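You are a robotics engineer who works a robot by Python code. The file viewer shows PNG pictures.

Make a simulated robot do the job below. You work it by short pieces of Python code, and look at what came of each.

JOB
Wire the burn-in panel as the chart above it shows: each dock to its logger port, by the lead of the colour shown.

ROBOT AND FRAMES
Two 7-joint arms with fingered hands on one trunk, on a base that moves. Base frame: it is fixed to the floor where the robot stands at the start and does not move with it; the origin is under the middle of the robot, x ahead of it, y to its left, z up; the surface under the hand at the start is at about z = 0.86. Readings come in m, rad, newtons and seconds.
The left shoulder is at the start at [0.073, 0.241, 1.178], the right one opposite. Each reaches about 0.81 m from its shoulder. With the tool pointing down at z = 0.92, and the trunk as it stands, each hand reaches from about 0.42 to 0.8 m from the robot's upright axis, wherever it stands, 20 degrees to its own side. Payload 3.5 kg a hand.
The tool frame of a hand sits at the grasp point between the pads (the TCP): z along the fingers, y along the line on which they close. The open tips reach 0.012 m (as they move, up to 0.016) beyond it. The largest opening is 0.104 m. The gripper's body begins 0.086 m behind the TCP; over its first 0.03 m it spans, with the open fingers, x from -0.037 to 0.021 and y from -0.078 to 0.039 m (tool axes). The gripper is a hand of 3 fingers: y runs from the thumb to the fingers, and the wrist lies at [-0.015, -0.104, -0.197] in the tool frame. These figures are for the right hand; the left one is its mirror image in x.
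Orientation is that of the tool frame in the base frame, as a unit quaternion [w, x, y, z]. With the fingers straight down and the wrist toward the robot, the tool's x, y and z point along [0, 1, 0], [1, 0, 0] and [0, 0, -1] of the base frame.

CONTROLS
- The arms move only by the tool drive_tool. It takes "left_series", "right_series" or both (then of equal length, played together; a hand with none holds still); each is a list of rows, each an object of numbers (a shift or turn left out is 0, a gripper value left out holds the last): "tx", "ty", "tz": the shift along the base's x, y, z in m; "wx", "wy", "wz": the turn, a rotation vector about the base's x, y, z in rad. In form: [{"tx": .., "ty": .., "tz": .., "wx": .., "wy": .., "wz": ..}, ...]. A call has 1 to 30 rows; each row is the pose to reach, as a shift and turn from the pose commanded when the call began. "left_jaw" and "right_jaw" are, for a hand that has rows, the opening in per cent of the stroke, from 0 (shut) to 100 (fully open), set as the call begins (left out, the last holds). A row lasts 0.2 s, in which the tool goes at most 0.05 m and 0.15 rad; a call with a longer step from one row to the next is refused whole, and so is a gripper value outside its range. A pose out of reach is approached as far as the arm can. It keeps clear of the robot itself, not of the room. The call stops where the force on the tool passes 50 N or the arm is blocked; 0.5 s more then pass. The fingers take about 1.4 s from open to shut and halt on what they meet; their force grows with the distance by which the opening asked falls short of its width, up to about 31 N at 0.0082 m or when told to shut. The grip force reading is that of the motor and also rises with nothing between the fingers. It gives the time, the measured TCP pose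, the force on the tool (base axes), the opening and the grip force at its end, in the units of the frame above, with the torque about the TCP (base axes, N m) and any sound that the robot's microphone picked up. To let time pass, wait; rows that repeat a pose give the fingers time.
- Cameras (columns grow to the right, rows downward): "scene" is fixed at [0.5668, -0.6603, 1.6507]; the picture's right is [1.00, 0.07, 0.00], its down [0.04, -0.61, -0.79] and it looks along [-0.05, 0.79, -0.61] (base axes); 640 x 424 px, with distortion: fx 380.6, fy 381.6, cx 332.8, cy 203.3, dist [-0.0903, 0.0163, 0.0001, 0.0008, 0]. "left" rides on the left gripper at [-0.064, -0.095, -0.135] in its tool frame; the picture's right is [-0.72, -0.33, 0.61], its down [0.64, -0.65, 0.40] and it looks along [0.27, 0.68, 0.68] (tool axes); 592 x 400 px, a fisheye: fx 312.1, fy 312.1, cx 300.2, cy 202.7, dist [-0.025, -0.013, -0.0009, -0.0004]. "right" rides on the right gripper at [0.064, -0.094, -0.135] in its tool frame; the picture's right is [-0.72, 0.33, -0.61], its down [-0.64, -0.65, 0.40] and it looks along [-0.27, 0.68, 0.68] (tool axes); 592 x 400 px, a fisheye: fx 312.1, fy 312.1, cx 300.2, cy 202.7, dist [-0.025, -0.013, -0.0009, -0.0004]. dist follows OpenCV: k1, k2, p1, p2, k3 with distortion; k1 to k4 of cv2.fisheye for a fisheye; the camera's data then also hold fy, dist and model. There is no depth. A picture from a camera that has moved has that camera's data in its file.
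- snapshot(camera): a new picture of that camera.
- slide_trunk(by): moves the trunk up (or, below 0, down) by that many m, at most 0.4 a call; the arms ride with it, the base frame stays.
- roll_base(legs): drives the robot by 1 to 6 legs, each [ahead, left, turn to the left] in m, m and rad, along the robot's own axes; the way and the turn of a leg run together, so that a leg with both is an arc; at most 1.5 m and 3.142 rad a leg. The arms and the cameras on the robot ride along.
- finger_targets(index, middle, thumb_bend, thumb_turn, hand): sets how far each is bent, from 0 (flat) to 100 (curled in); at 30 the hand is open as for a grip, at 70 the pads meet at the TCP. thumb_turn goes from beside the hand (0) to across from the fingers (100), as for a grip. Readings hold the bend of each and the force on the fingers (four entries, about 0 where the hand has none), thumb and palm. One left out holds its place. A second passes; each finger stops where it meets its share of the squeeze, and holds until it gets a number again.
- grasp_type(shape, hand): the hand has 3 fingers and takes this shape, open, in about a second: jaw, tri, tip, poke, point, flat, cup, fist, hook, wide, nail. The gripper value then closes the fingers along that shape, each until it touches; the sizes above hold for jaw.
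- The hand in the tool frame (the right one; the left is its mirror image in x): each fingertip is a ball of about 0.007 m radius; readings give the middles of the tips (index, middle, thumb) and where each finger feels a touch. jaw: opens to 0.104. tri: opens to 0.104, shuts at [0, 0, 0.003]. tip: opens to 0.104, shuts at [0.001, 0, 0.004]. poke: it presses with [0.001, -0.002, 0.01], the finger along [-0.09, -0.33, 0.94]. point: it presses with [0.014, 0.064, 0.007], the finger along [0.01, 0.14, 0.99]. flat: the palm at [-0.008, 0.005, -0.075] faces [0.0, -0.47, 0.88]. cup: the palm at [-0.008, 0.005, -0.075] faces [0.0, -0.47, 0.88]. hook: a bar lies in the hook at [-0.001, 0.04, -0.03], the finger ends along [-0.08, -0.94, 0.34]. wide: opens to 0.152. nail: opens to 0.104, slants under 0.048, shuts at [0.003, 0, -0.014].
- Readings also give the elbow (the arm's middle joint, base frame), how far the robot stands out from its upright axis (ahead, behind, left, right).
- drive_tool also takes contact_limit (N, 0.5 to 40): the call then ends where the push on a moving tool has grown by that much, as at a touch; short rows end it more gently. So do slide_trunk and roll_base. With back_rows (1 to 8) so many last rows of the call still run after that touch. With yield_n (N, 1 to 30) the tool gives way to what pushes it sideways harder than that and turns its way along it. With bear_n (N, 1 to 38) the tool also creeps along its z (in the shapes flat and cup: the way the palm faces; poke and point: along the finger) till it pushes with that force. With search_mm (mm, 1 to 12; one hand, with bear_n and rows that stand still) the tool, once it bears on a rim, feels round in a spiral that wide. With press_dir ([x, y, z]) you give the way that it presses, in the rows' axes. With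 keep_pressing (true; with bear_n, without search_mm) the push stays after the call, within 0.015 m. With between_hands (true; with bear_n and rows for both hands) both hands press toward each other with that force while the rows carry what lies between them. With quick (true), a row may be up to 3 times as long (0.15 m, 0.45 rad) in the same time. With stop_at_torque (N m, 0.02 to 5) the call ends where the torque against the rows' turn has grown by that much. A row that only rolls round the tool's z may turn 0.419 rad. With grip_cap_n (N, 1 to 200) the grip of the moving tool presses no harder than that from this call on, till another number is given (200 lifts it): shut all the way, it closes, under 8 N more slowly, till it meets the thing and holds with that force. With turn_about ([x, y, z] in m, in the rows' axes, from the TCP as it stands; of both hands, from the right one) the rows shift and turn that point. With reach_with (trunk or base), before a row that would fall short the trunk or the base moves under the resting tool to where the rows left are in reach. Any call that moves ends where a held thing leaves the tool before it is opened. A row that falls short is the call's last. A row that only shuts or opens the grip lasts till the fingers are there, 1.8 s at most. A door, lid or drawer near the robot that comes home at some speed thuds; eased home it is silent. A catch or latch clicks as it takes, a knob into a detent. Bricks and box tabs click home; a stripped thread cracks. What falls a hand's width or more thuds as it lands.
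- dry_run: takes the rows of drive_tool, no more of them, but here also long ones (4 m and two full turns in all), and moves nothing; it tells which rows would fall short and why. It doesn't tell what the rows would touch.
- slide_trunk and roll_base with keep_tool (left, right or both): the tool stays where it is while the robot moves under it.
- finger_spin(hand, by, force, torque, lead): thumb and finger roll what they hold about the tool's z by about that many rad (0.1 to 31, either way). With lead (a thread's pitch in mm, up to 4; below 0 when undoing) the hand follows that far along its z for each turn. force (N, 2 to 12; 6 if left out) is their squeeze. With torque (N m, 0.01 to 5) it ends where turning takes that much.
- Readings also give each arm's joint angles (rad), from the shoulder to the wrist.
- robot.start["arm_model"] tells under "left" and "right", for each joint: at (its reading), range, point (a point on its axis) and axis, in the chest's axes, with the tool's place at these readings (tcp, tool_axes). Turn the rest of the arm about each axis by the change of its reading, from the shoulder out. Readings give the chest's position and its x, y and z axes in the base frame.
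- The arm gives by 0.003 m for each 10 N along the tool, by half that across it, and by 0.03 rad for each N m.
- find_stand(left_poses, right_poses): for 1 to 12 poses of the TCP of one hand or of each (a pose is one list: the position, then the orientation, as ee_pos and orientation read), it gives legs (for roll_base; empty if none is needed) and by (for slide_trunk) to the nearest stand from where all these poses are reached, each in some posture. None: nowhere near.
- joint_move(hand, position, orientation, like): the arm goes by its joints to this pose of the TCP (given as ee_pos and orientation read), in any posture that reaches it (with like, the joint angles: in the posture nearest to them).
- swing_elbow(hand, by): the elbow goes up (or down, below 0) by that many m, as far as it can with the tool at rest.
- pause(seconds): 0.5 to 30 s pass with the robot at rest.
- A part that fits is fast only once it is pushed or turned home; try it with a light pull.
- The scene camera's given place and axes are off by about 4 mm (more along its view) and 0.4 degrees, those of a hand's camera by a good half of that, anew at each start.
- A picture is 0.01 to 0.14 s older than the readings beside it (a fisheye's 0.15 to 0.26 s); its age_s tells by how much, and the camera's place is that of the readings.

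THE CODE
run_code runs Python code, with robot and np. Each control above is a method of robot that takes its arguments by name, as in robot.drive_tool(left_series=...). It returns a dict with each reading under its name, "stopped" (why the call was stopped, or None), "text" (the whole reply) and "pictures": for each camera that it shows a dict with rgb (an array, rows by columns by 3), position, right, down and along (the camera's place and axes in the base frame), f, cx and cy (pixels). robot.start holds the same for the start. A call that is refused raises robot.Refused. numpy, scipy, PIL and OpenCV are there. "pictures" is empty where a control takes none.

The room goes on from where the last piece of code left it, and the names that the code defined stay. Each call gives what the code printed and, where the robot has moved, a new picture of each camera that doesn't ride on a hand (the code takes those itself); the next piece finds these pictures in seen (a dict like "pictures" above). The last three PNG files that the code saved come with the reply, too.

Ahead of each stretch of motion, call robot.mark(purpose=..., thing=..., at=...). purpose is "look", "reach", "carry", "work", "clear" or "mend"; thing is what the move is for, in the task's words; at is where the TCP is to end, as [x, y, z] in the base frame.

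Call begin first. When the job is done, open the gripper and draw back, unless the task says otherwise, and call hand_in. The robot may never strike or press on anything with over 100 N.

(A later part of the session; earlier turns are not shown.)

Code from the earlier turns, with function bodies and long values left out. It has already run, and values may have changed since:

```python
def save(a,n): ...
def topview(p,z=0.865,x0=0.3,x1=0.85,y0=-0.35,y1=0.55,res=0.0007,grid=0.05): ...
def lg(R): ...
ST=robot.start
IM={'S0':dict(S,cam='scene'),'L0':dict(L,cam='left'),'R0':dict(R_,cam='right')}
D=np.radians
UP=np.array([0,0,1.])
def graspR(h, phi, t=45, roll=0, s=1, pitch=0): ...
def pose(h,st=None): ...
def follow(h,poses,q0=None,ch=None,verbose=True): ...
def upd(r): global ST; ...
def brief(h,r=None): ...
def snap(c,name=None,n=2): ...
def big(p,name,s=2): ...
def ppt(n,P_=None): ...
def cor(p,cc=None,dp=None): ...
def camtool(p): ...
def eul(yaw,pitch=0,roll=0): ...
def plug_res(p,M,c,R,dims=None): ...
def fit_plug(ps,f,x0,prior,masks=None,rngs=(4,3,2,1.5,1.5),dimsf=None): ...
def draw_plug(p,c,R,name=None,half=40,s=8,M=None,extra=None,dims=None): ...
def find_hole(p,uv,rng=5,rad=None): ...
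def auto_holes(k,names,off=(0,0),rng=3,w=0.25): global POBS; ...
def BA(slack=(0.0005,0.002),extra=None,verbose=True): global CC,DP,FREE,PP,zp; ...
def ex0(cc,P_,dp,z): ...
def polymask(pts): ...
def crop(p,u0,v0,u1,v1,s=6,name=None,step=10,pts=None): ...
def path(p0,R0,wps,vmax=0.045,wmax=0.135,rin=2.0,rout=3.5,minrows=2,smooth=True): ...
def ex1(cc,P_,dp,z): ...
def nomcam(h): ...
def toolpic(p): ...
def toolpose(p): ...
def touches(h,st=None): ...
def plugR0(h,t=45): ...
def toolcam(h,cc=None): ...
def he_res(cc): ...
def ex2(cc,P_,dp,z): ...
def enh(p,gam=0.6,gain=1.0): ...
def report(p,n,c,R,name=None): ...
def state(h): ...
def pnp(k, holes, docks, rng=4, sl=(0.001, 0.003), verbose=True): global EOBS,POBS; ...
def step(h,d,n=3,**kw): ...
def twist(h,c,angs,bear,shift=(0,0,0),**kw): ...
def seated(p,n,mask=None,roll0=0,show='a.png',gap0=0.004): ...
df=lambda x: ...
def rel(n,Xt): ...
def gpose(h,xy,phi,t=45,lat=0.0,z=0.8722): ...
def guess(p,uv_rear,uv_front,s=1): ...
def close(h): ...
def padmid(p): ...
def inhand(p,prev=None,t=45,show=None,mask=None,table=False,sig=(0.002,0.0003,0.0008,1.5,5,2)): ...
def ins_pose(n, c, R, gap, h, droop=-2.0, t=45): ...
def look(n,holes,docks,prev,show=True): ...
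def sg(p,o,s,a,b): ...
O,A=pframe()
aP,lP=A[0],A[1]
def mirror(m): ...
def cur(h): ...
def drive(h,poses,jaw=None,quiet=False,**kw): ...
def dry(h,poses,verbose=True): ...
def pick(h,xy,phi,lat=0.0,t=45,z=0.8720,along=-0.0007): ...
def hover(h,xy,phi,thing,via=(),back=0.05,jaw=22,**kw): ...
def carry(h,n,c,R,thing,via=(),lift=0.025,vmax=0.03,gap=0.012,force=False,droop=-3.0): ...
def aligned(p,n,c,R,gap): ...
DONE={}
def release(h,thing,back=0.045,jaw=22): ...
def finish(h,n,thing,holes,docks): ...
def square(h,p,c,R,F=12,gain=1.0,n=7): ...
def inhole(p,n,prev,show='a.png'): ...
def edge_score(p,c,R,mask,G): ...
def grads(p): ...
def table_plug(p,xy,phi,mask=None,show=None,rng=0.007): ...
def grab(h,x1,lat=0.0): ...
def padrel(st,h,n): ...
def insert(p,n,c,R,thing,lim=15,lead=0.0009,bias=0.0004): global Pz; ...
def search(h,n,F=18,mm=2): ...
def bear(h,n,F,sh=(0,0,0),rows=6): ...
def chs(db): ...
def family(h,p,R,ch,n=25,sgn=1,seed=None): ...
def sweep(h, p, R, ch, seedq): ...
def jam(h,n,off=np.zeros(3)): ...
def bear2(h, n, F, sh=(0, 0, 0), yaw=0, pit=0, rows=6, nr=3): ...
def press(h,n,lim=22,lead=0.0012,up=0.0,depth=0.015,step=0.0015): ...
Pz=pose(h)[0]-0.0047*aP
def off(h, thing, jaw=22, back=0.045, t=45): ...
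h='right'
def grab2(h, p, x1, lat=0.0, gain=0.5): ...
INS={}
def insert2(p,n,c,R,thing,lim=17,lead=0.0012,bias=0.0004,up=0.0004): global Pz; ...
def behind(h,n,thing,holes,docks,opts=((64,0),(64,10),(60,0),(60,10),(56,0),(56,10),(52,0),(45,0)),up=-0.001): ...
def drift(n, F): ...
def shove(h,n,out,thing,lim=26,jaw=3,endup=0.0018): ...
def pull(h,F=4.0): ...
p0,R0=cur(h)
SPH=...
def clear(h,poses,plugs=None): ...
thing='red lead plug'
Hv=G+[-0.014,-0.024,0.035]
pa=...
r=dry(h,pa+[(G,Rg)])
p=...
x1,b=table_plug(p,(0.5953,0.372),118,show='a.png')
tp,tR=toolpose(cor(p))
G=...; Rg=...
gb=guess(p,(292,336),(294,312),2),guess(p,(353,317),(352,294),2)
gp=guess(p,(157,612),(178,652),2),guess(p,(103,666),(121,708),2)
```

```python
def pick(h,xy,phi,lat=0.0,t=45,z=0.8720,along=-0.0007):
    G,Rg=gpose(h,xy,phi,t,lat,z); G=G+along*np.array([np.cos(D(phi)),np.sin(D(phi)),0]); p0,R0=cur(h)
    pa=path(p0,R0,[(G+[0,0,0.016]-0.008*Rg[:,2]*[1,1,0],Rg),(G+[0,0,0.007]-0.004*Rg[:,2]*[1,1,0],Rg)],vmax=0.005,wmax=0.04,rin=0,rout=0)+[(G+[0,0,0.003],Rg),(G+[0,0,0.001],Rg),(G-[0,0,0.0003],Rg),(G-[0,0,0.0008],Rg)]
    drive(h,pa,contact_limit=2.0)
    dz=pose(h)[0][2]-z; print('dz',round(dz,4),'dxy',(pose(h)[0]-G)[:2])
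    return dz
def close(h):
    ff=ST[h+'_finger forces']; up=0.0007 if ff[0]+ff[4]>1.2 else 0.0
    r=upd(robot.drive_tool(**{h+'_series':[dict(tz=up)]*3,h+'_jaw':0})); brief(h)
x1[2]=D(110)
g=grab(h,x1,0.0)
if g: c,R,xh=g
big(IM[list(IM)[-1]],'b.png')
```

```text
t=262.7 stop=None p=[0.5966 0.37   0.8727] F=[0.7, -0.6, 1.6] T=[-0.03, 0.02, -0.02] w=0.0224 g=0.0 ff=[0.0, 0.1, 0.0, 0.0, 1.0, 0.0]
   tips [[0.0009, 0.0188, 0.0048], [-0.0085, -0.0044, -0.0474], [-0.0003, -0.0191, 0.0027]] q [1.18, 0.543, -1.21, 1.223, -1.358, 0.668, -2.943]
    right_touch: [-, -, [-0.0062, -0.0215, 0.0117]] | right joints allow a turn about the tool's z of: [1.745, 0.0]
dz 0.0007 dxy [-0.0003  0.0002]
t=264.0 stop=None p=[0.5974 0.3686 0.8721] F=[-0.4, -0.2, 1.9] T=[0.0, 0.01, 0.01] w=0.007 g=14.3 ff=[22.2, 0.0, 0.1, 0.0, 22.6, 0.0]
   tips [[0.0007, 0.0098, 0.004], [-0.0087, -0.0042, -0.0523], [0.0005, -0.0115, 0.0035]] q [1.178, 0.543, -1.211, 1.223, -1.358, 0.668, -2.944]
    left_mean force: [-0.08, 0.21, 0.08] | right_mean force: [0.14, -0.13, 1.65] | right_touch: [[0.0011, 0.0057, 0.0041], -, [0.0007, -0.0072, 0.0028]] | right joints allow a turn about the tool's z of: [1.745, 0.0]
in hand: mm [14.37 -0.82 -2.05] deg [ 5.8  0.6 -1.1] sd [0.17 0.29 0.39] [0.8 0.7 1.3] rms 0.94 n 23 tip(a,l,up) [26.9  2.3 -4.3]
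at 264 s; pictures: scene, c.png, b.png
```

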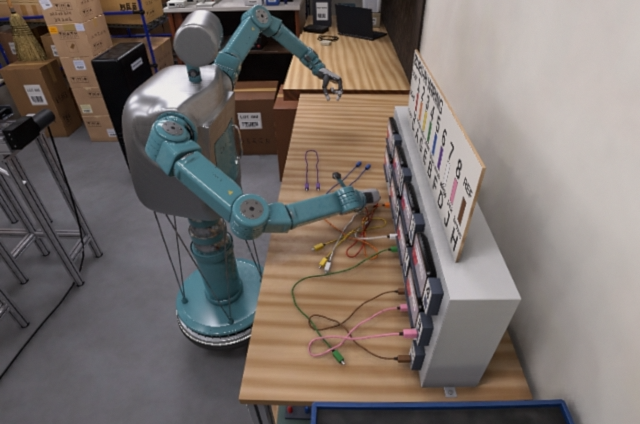

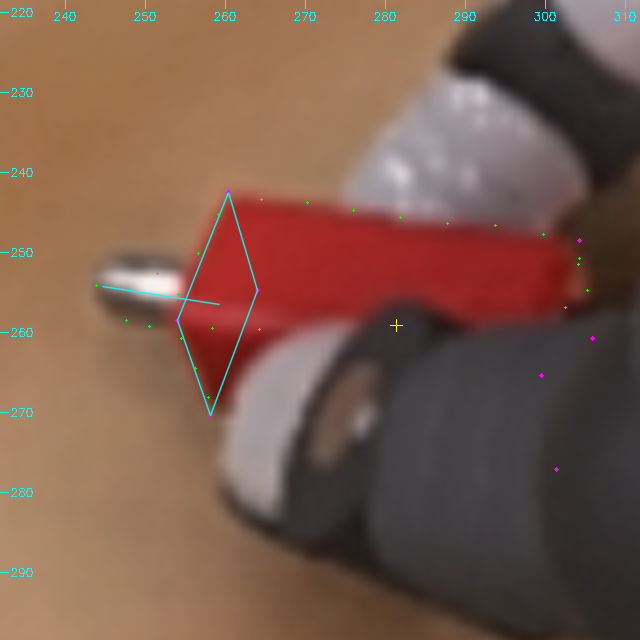

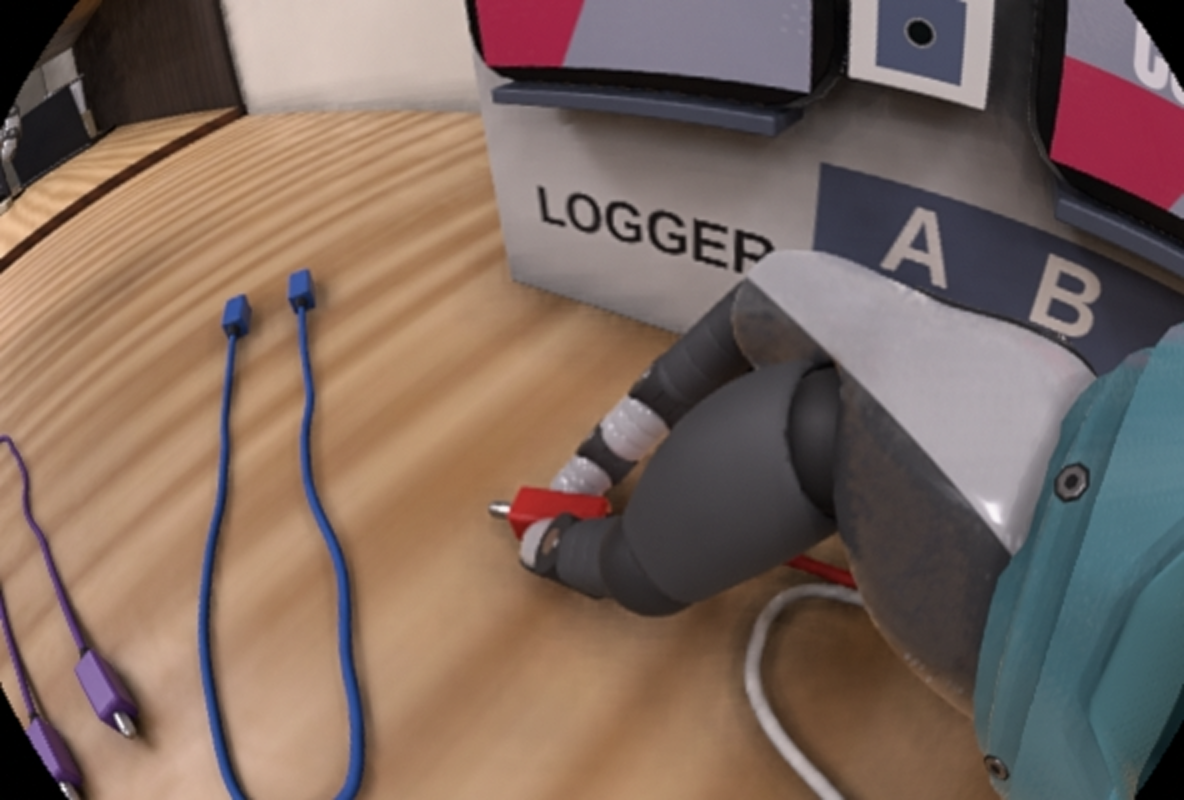

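```python
p0,R0=cur(h)
G,Rg=gpose(h,(0.395,0.340),98,z=0.8735)
pa=path(p0,R0,[(p0+[-0.004,0.004,0.012],R0),(np.array([0.555,0.385,0.905]),graspR(h,108)),(np.array([0.46,0.36,0.91]),graspR(h,103)),(G+[0.006,0,0.018],Rg),(G,Rg)],vmax=0.018); print(len(pa))
r=dry(h,pa); follow(h,pa); print(clear(h,pa))
if 'every row' in r['text']:
    robot.mark(purpose='carry',thing=thing,at=G.tolist()); drive(h,pa)
    p=snap(h); big(p,'a.png')
    s=snap('scene',n=4); save(topview(cor(s),0.867,0.30,0.76,-0.05,0.7,0.0006),'c.png')
```

```text
17
every row is in reach
  max err 0.0000 min margin 0.10 end q [ 0.36  0.9  -0.68  2.28 -2.41  0.75 -2.01] elbow [ 0.137 -0.041  0.981]
(0.0069, 0, 5, 'A')
t=267.8 stop=None p=[0.396  0.3378 0.8733] F=[0.4, -0.5, 0.4] T=[0.01, 0.02, -0.01] w=0.0095 g=14.1 ff=[13.8, 0.0, 0.0, 0.0, 12.9, 0.0]
   tips [[0.0007, 0.0098, 0.004], [-0.0091, -0.0026, -0.0576], [0.0005, -0.0121, 0.0023]] q [0.759, 1.065, -1.182, 2.281, -2.618, 0.574, -1.616]
    right_touch: [[0.0013, 0.005, 0.0035], -, [0.0002, -0.0072, 0.003]] | right joints allow a turn about the tool's z of: [5.585, -2.269]
at 268 s; pictures: scene, a.png, c.png
```

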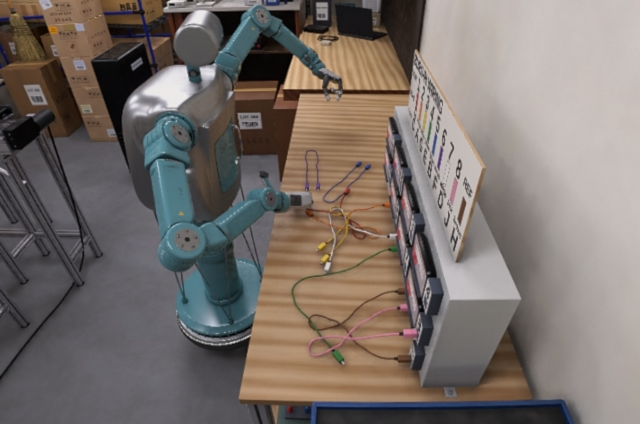

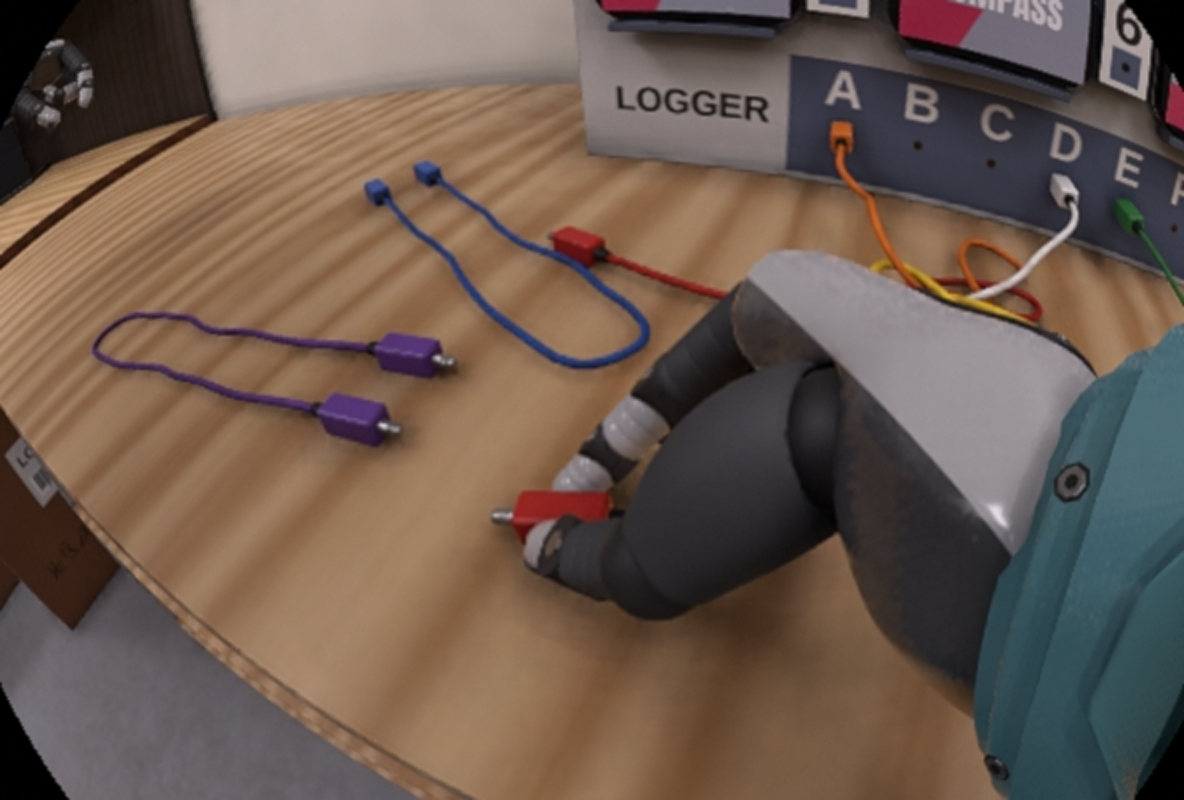

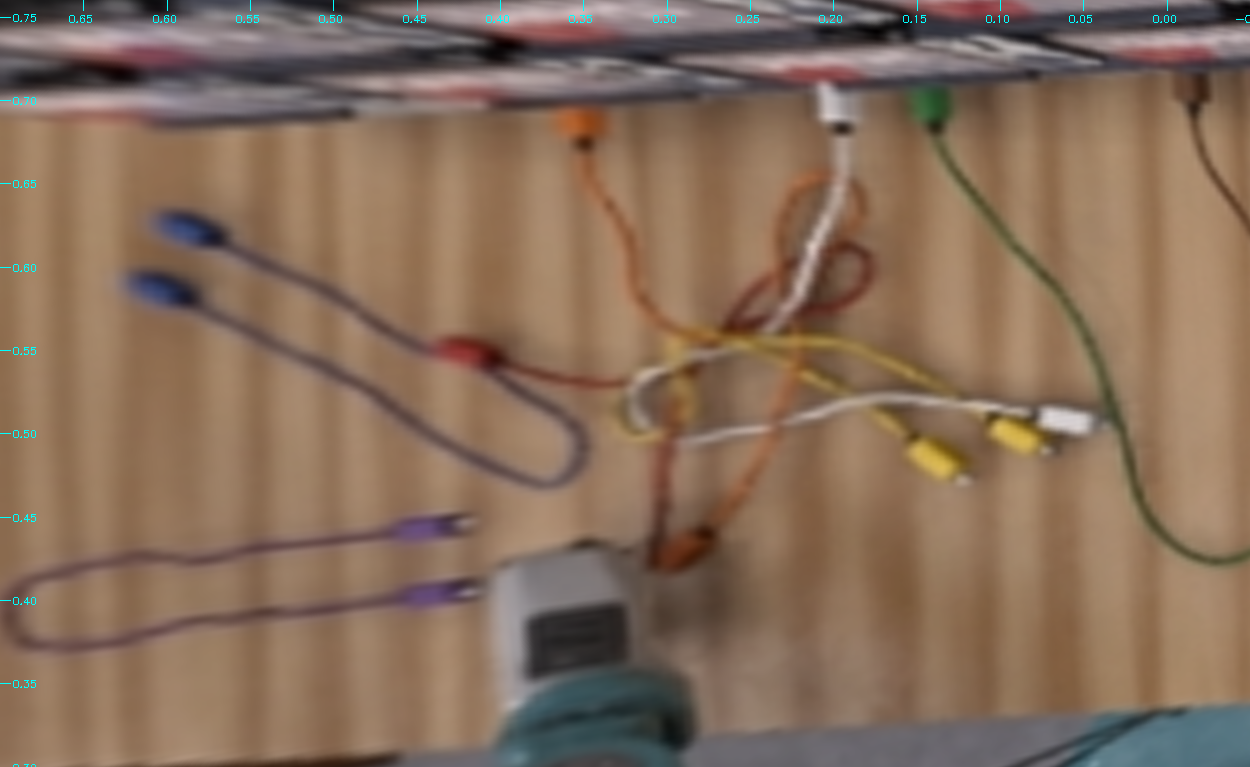

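```python
p0,R0=cur(h); G,Rg=gpose(h,(0.404,0.356),98,z=0.8725)
robot.mark(purpose='carry',thing=thing,at=G.tolist())
drive(h,path(p0,R0,[(G,Rg)],vmax=0.009,rin=1,rout=1))
robot.mark(purpose='clear',thing=thing,at=G.tolist())
drive(h,[(G,Rg)]*2,jaw=22)
p=snap(h); big(p,'a.png'); crop(p,250,100,370,170,9,'b.png')
s=snap('scene',n=4); save(topview(cor(s),0.867,0.30,0.76,-0.05,0.7,0.0006),'c.png')
```

```text
t=269.3 stop=None p=[0.4054 0.3551 0.8719] F=[-0.2, -0.3, 0.1] T=[-0.03, 0.01, -0.01] w=0.0096 g=13.8 ff=[13.3, 0.1, 0.0, 0.1, 12.8, 0.0]
   tips [[0.0007, 0.0098, 0.004], [-0.0091, -0.0026, -0.0576], [0.0006, -0.0113, 0.0022]] q [0.799, 1.0, -1.21, 2.25, -2.634, 0.613, -1.595]
    right_touch: [[0.001, 0.0057, 0.0033], -, [0.0009, -0.0071, 0.0026]] | right joints allow a turn about the tool's z of: [5.585, -2.443]
t=270.8 stop=None p=[0.4053 0.3551 0.8723] F=[0.5, -0.3, 1.1] T=[0.0, 0.07, 0.03] w=0.0206 g=0.2 ff=[0.1, 0.0, 0.0, 0.1, 1.2, 0.0]
   tips [[0.0003, 0.0194, 0.0044], [-0.0085, -0.0041, -0.0478], [0.0005, -0.0194, 0.0031]] q [0.799, 1.0, -1.208, 2.251, -2.634, 0.613, -1.595]
    left_mean force: [0.19, 0.12, 0.02] | right_mean force: [0.19, -0.27, 0.27] | right_touch: [-, -, [-0.0053, -0.0208, 0.0124]] | right joints allow a turn about the tool's z of: [5.585, -2.443]
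at 271 s; pictures: scene, a.png, b.png, c.png
```

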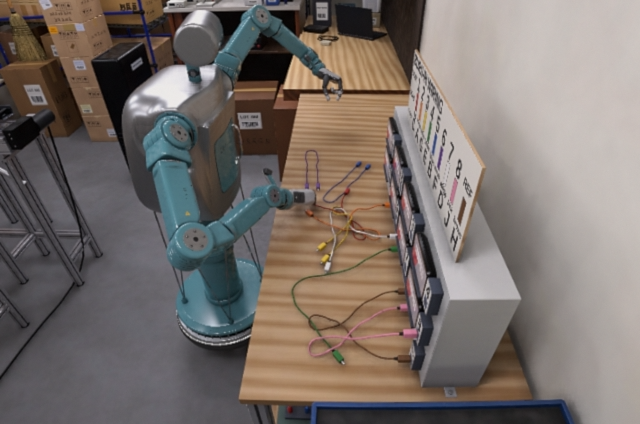

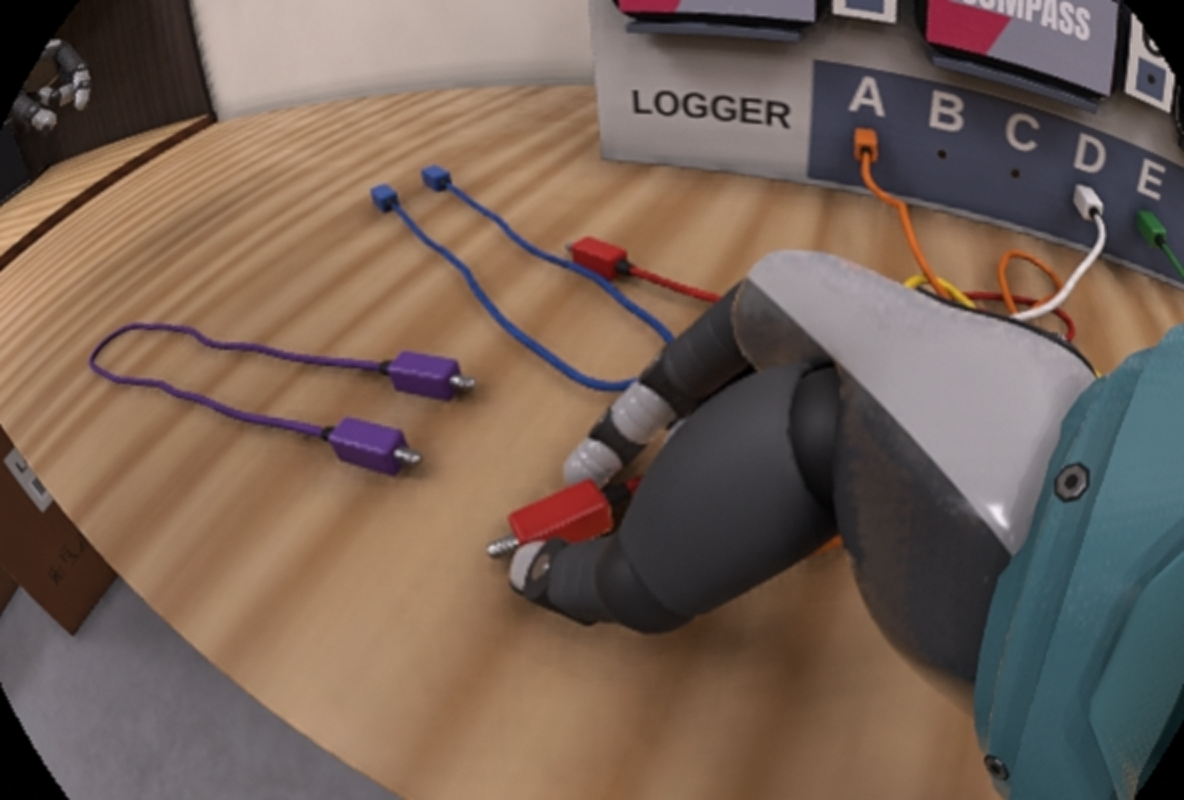

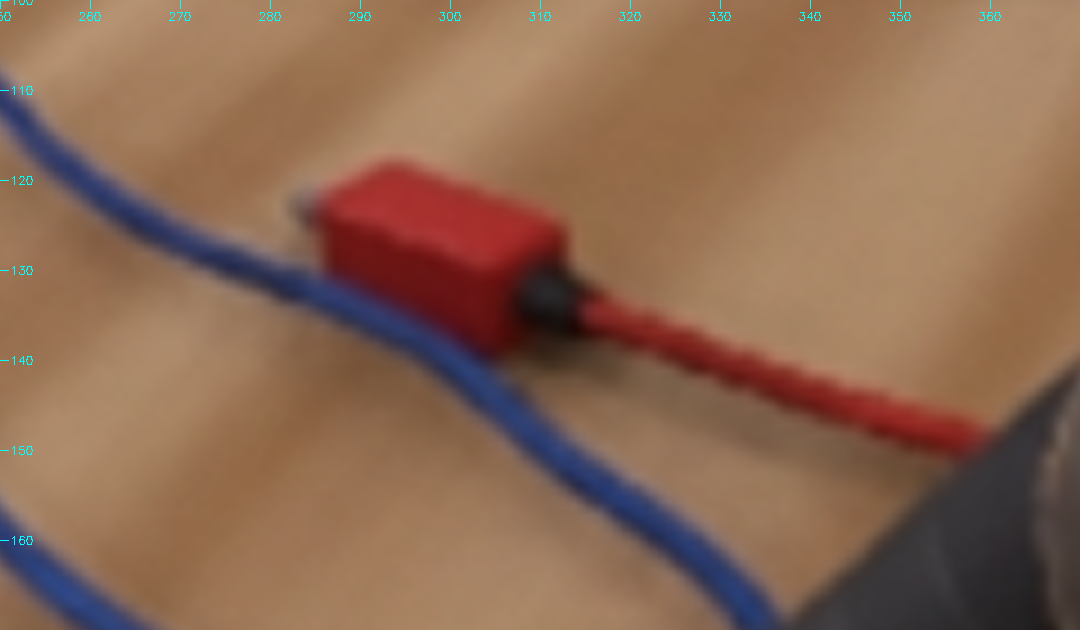

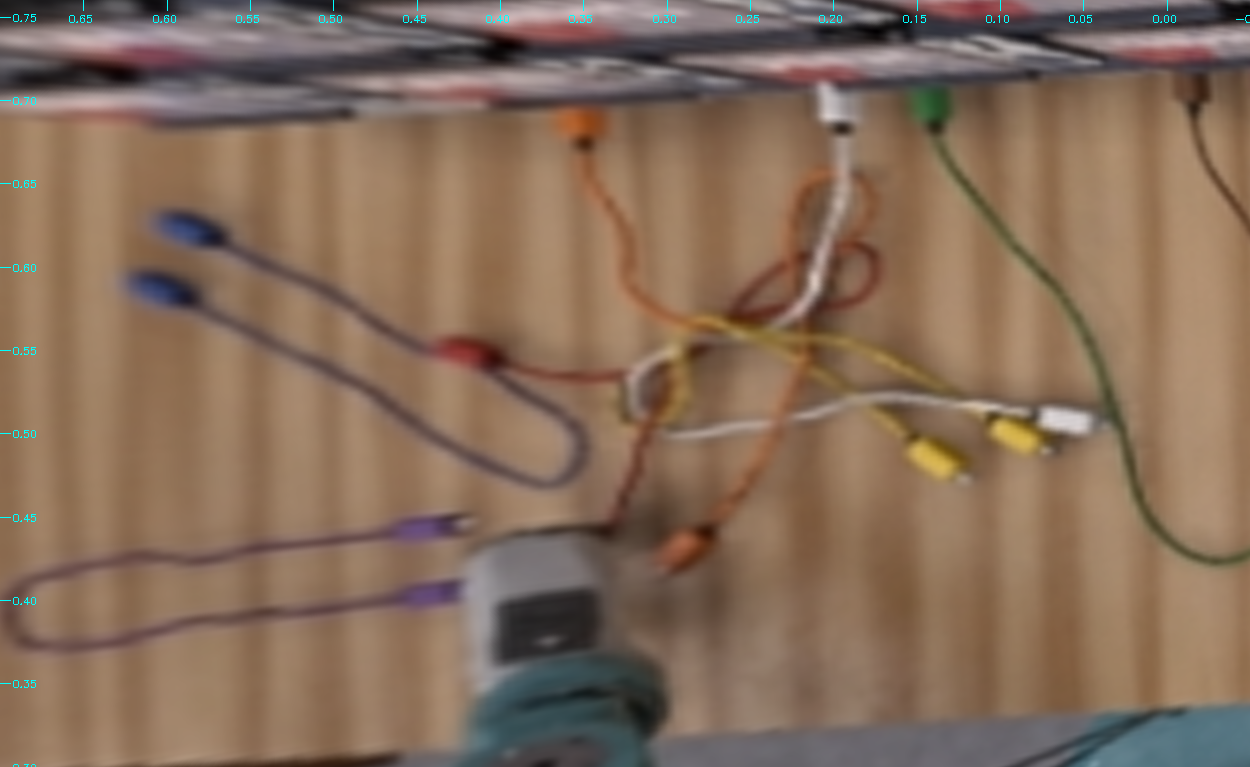

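```python
p=snap(h,n=4); pnp(p['name'],['B','C'],['5'],rng=5,sl=(0.002,0.004))
save(topview(cor(p),0.863,0.38,0.68,0.28,0.66,0.00033),'a.png')
g=guess(p,(309,132),(288,123)); print(g); xr2,b=table_plug(p,g[0],g[1],show='b.png')
for gg in gb: table_plug(p,gg[0],gg[1],show=None)
```

```text
pnp R122 holes [('B', [0.1, 0.1]), ('C', [-0.1, 0.0])] edges 5 rms 0.26 slack [ 0.3  1.2  0.2 -1.5 -0.3  1.8]
(array([0.5501, 0.422 ]), np.float64(70.70941044277079))
plug centre [0.5468 0.4189] phi,roll,pitch [71.3 -3.2  0.7] score 0.89 rms 1.14 n 43
plug centre [0.5841 0.6021] phi,roll,pitch [61.9 -7.2  0.2] score 0.94 rms 0.90 n 42
plug centre [0.621  0.5854] phi,roll,pitch [61.4 -0.7  0. ] score 0.95 rms 0.92 n 44
at 271 s; pictures: a.png, b.png
```

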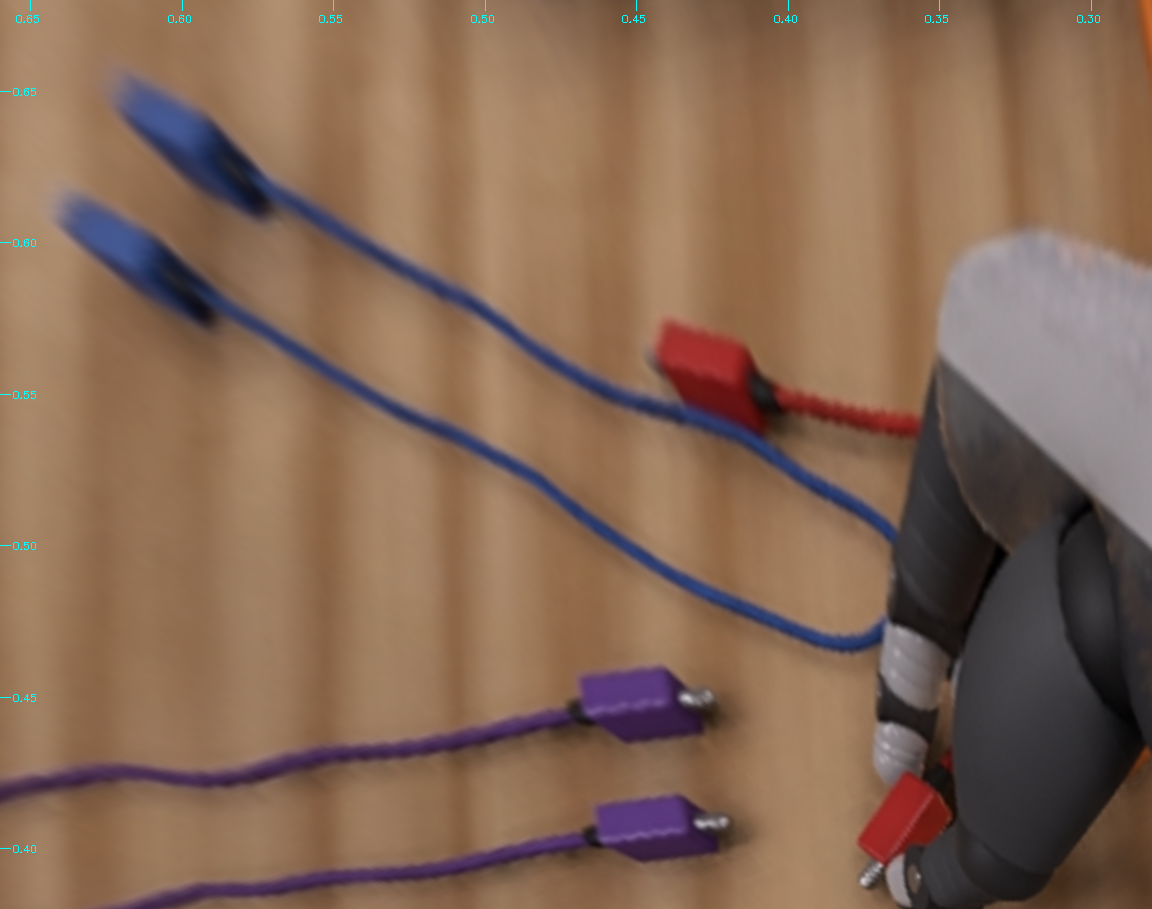

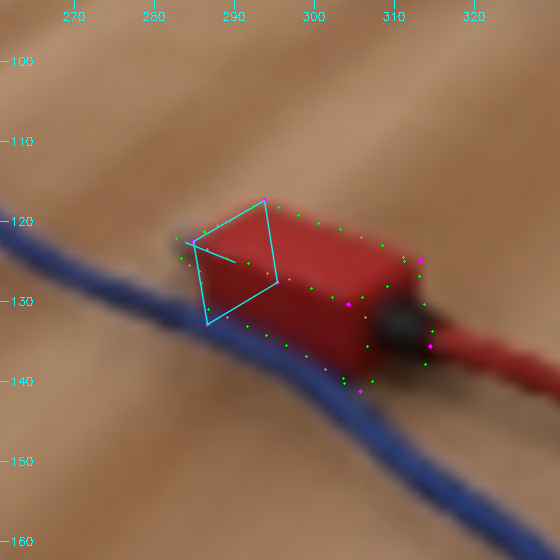

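```python
thing='blue lead plug'; p0,R0=cur(h); xy=(0.619,0.583); phi=62
p=hover(h,xy,phi,thing,via=[(p0+[0,-0.002,0.022],R0),(np.array([0.48,0.44,0.935]),graspR(h,80))])
if p:
    big(p,'b.png'); x1,b=table_plug(p,xy,phi,show='a.png'); x2,b=table_plug(p,(0.584,0.602),62,show=None)
    s=snap('scene',n=4); save(topview(cor(s),0.867,0.30,0.76,-0.05,0.7,0.0006),'c.png')
```

```text
rows 11
every row is in reach
t=273.9 stop=None p=[0.6004 0.5501 0.9057] F=[-0.5, 0.0, -0.6] T=[0.0, 0.01, 0.0] w=0.0228 g=0.0 ff=[0.0, 0.1, 0.0, 0.0, 0.0, 0.0]
   tips [[0.0003, 0.0194, 0.0044], [-0.0085, -0.0041, -0.0478], [0.0, -0.0185, 0.0025]] q [1.4, 0.042, -1.623, 1.396, -2.838, 1.133, -0.707]
    right joints allow a turn about the tool's z of: [1.571, -0.175]
plug centre [0.6195 0.5865] phi,roll,pitch [62.5 -2.7  0.1] score 0.80 rms 0.73 n 38
plug centre [0.5837 0.6043] phi,roll,pitch [61.3 -0.1  0. ] score 0.74 rms 0.77 n 43
at 274 s; pictures: scene, b.png, a.png, c.png
```

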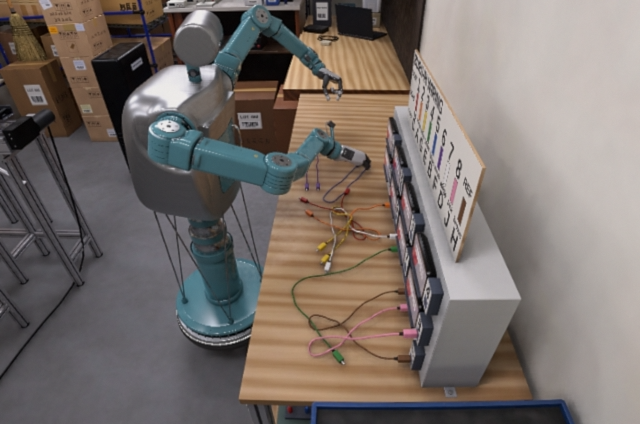

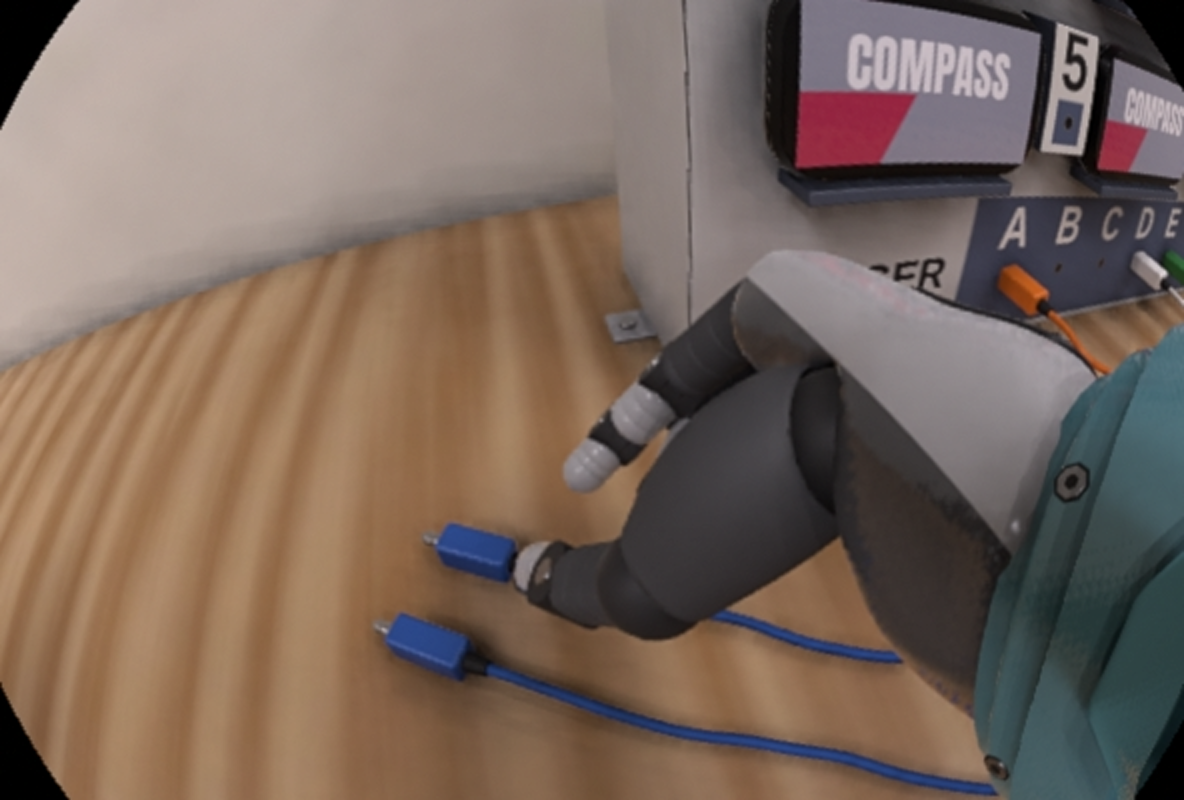

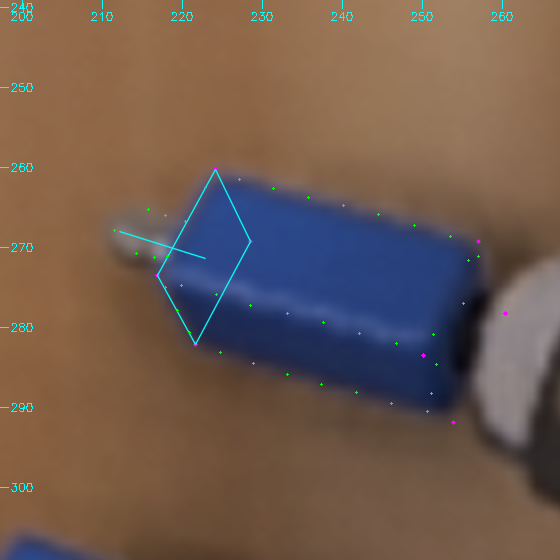

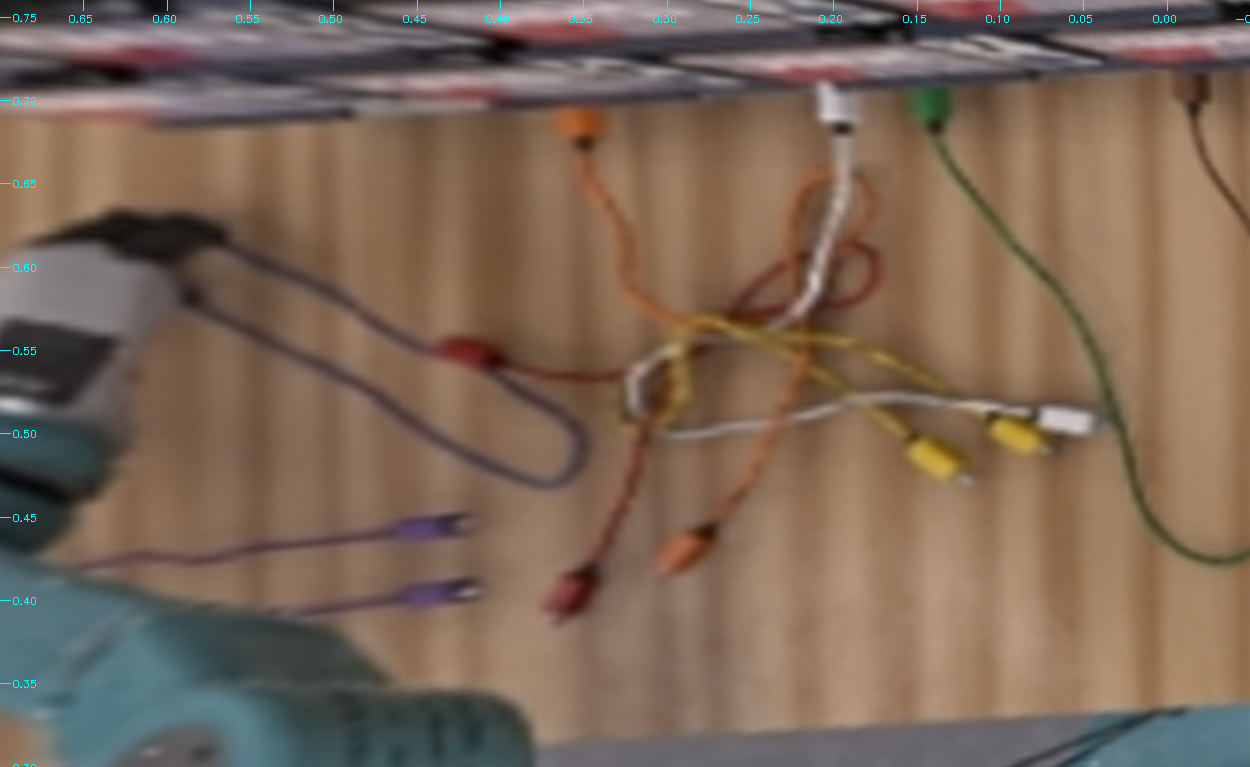

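```python
pnp(p['name'],['B','5'],['5'],rng=5,sl=(0.002,0.004))
x1,b=table_plug(p,x1[:2],62,show=None); xb2,b=table_plug(p,(0.584,0.603),62,show=None)
x1[2]-=D(2.5)
g=grab2(h,p,x1)
if g: c,R,xh=g
```

```text
pnp R123 holes [('B', [0.0, 0.0]), ('5', [-0.4, 0.2])] edges 20 rms 0.32 slack [ 0.6  0.3  0.7 -0.2 -1.1  0.7]
plug centre [0.6193 0.586 ] phi,roll,pitch [62.4 -2.9  0.2] score 0.79 rms 0.76 n 38
plug centre [0.5836 0.6038] phi,roll,pitch [61.3 -0.2  0. ] score 0.76 rms 0.79 n 43
offset mm [-1.9  0. ]
t=277.3 stop=stopped in row 14 (right hand): the force on the tool changed by as much as was asked; the commanded pose now lies on the row's line, as far along as the tool got p=[0.6196 0.584  0.8723] F=[-1.5, -0.1, 0.8] T=[0.02, 0.06, 0.02] w=0.0238 g=0.0 ff=[0.0, 0.0, 0.1, 0.0, 0.9, 0.0]
   tips [[0.0006, 0.0177, 0.0041], [-0.0096, -0.0037, -0.0467], [-0.0002, -0.0187, 0.0031]] q [1.36, -0.141, -1.679, 1.08, -2.869, 1.023, -0.656]
    right_touch: [-, -, [-0.0054, -0.0212, 0.0121]] | right joints allow a turn about the tool's z of: [0.873, -0.349] | stopped in row 14 (right hand): the force on the tool changed by as much as was asked; the commanded pose now lies on the row's line, as far along as the tool got
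dz 0.0003 dxy [-0.0001  0.001 ]
t=279.2 stop=None p=[0.6196 0.584  0.8718] F=[-0.6, 0.2, -0.2] T=[0.01, 0.04, 0.02] w=0.0074 g=14.5 ff=[13.7, 0.0, 0.0, 0.0, 13.8, 0.0]
   tips [[0.0017, 0.011, 0.0032], [-0.0084, -0.0041, -0.0564], [0.0005, -0.0113, 0.0031]] q [1.36, -0.141, -1.681, 1.079, -2.869, 1.023, -0.654]
    left_mean force: [0.27, -0.03, 0.1] | right_mean force: [-0.09, 0.02, 0.99] | right_touch: [[0.0014, 0.0062, 0.0037], -, [0.0008, -0.0063, 0.0034]] | right joints allow a turn about the tool's z of: [0.873, -0.349]
in hand: mm [13.38 -0.34 -2.73] deg [ 2.   0.3 -0.9] sd [0.19 0.29 0.39] [0.7 0.7 1.3] rms 0.74 n 21 tip(a,l,up) [26.   0.5 -4.4]
at 279 s; pictures: scene, c.png
```

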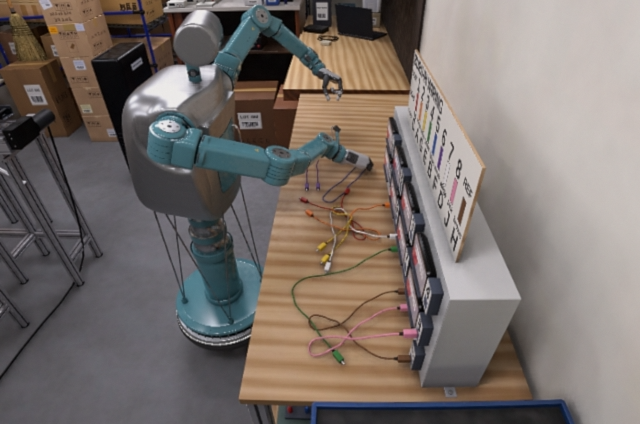

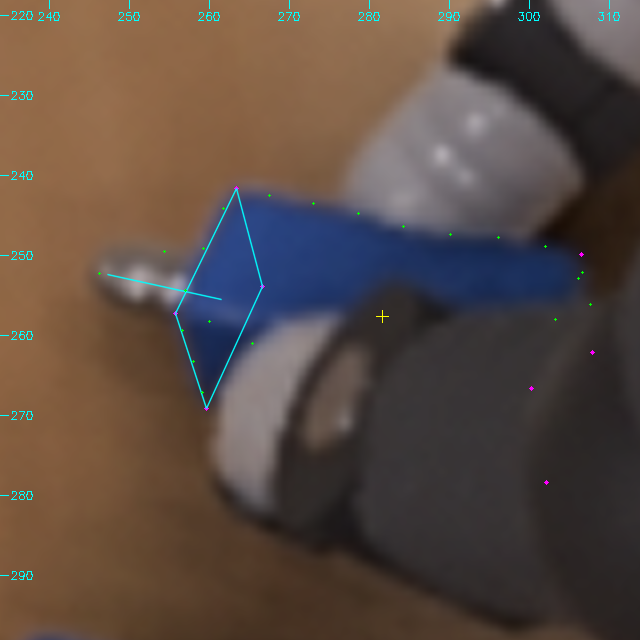

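```python
def insert2(p,n,c,R,thing,lim=18,lead=0.0006,bias=0.0003,up=0.0004):
    global Pz
    h=p['cam']; hs=1 if h=='right' else -1
    tp,tR=toolpose(cor(p)); p0,R0=cur(h); INS['e']=tp-p0; INS['dR']=tR@R0.T
    Pa,Ra=aligned(p,n,c,R,0.003); Pa=Pa+hs*bias*lP; Pz=Pa+0.003*aP+(pose(h)[0]-p0)
    robot.mark(purpose='work',thing=thing,at=(Pz+0.0095*aP).tolist())
    side=hs*lead*lP+up*UP; dr=-drift(n,14)*lP
    off_=lambda i: side*np.clip((i-2)/3,0,1)+dr*np.clip((i-3)/4,0,1)
    pa=path(p0,R0,[(Pa,Ra)],vmax=0.003,wmax=0.02,rin=0,rout=0)+[(Pa+aP*0.002*i+off_(i),Ra) for i in range(1,15)]
    r=drive(h,pa,contact_limit=lim); d=(pose(h)[0]-Pz)@A.T; ok='snap' in r['text']
    Fa=-(np.array(ST[h+'_contact_force'])@aP); s_=0.003+d[0]+0.00033*max(Fa,0)
    INS['cmd']=(Pa+off_(s_/0.002)+aP*s_,Ra) if r['stopped'] else pa[-1]
    print('depth,l,up mm',np.round(d*1e3,1),'pad',*padrel(ST,h,n),'SNAP' if ok else 'no snap'); jam(h,n); return ok,d
p0,R0=cur(h)
via=[(p0+[0,0,0.025],R0),(np.array([0.575,0.52,0.99]),graspR(h,52,47)),(np.array([0.54,0.39,1.06]),graspR(h,30,50)),(np.array([0.585,0.29,1.0]),graspR(h,10,47)),(np.array([0.625,0.262,0.94]),graspR(h,3,45))]
p=carry(h,'B',c,R,thing,via=via,lift=0,vmax=0.03)
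if p:
    big(p,'a.png')
    pnp(p['name'],['B','C','5','6'],['5','6'],rng=5,sl=(0.002,0.005))
    c,R,xi,_=inhand(p,xh,show='c.png'); report(p,'B',c,R,'b.png')
```

```text
rows 23
every row is in reach
t=284.3 stop=None p=[0.6666 0.2587 0.906 ] F=[0.1, 0.4, 0.2] T=[0.0, -0.03, 0.01] w=0.0074 g=14.2 ff=[13.3, 0.0, 0.0, 0.0, 13.3, 0.0]
   tips [[0.0017, 0.011, 0.0032], [-0.0077, -0.0012, -0.0607], [0.0005, -0.0113, 0.0031]] q [1.745, 0.192, -2.077, 1.306, -2.267, 1.51, -0.014]
    right_touch: [[0.0011, 0.0061, 0.0046], -, [0.001, -0.0059, 0.0015]] | right joints allow a turn about the tool's z of: [4.189, -1.047]
pnp R126 holes [('B', [0.5, -1.3]), ('C', [-0.2, 0.4]), ('5', [-0.4, 2.1]), ('6', [0.0, -0.1])] edges 24 rms 0.80 slack [-0.2 -0.9 -0.7 -1.1 -1.5 -1.4]
in hand: mm [14.   -0.35 -3.14] deg [ 1.3 -1.6  0.3] sd [0.19 0.26 0.36] [0.8 1.2 1.4] rms 0.66 n 22 tip(a,l,up) [26.5  0.2 -3.9]
tip - socket (a,l,up) mm [-11.98  -0.95   0.38] yaw,elev deg [-0.6 -1.3] | vision tool - reading mm [-1.6  1.  -0.3]
at 284 s; pictures: scene, a.png, c.png, b.png
```

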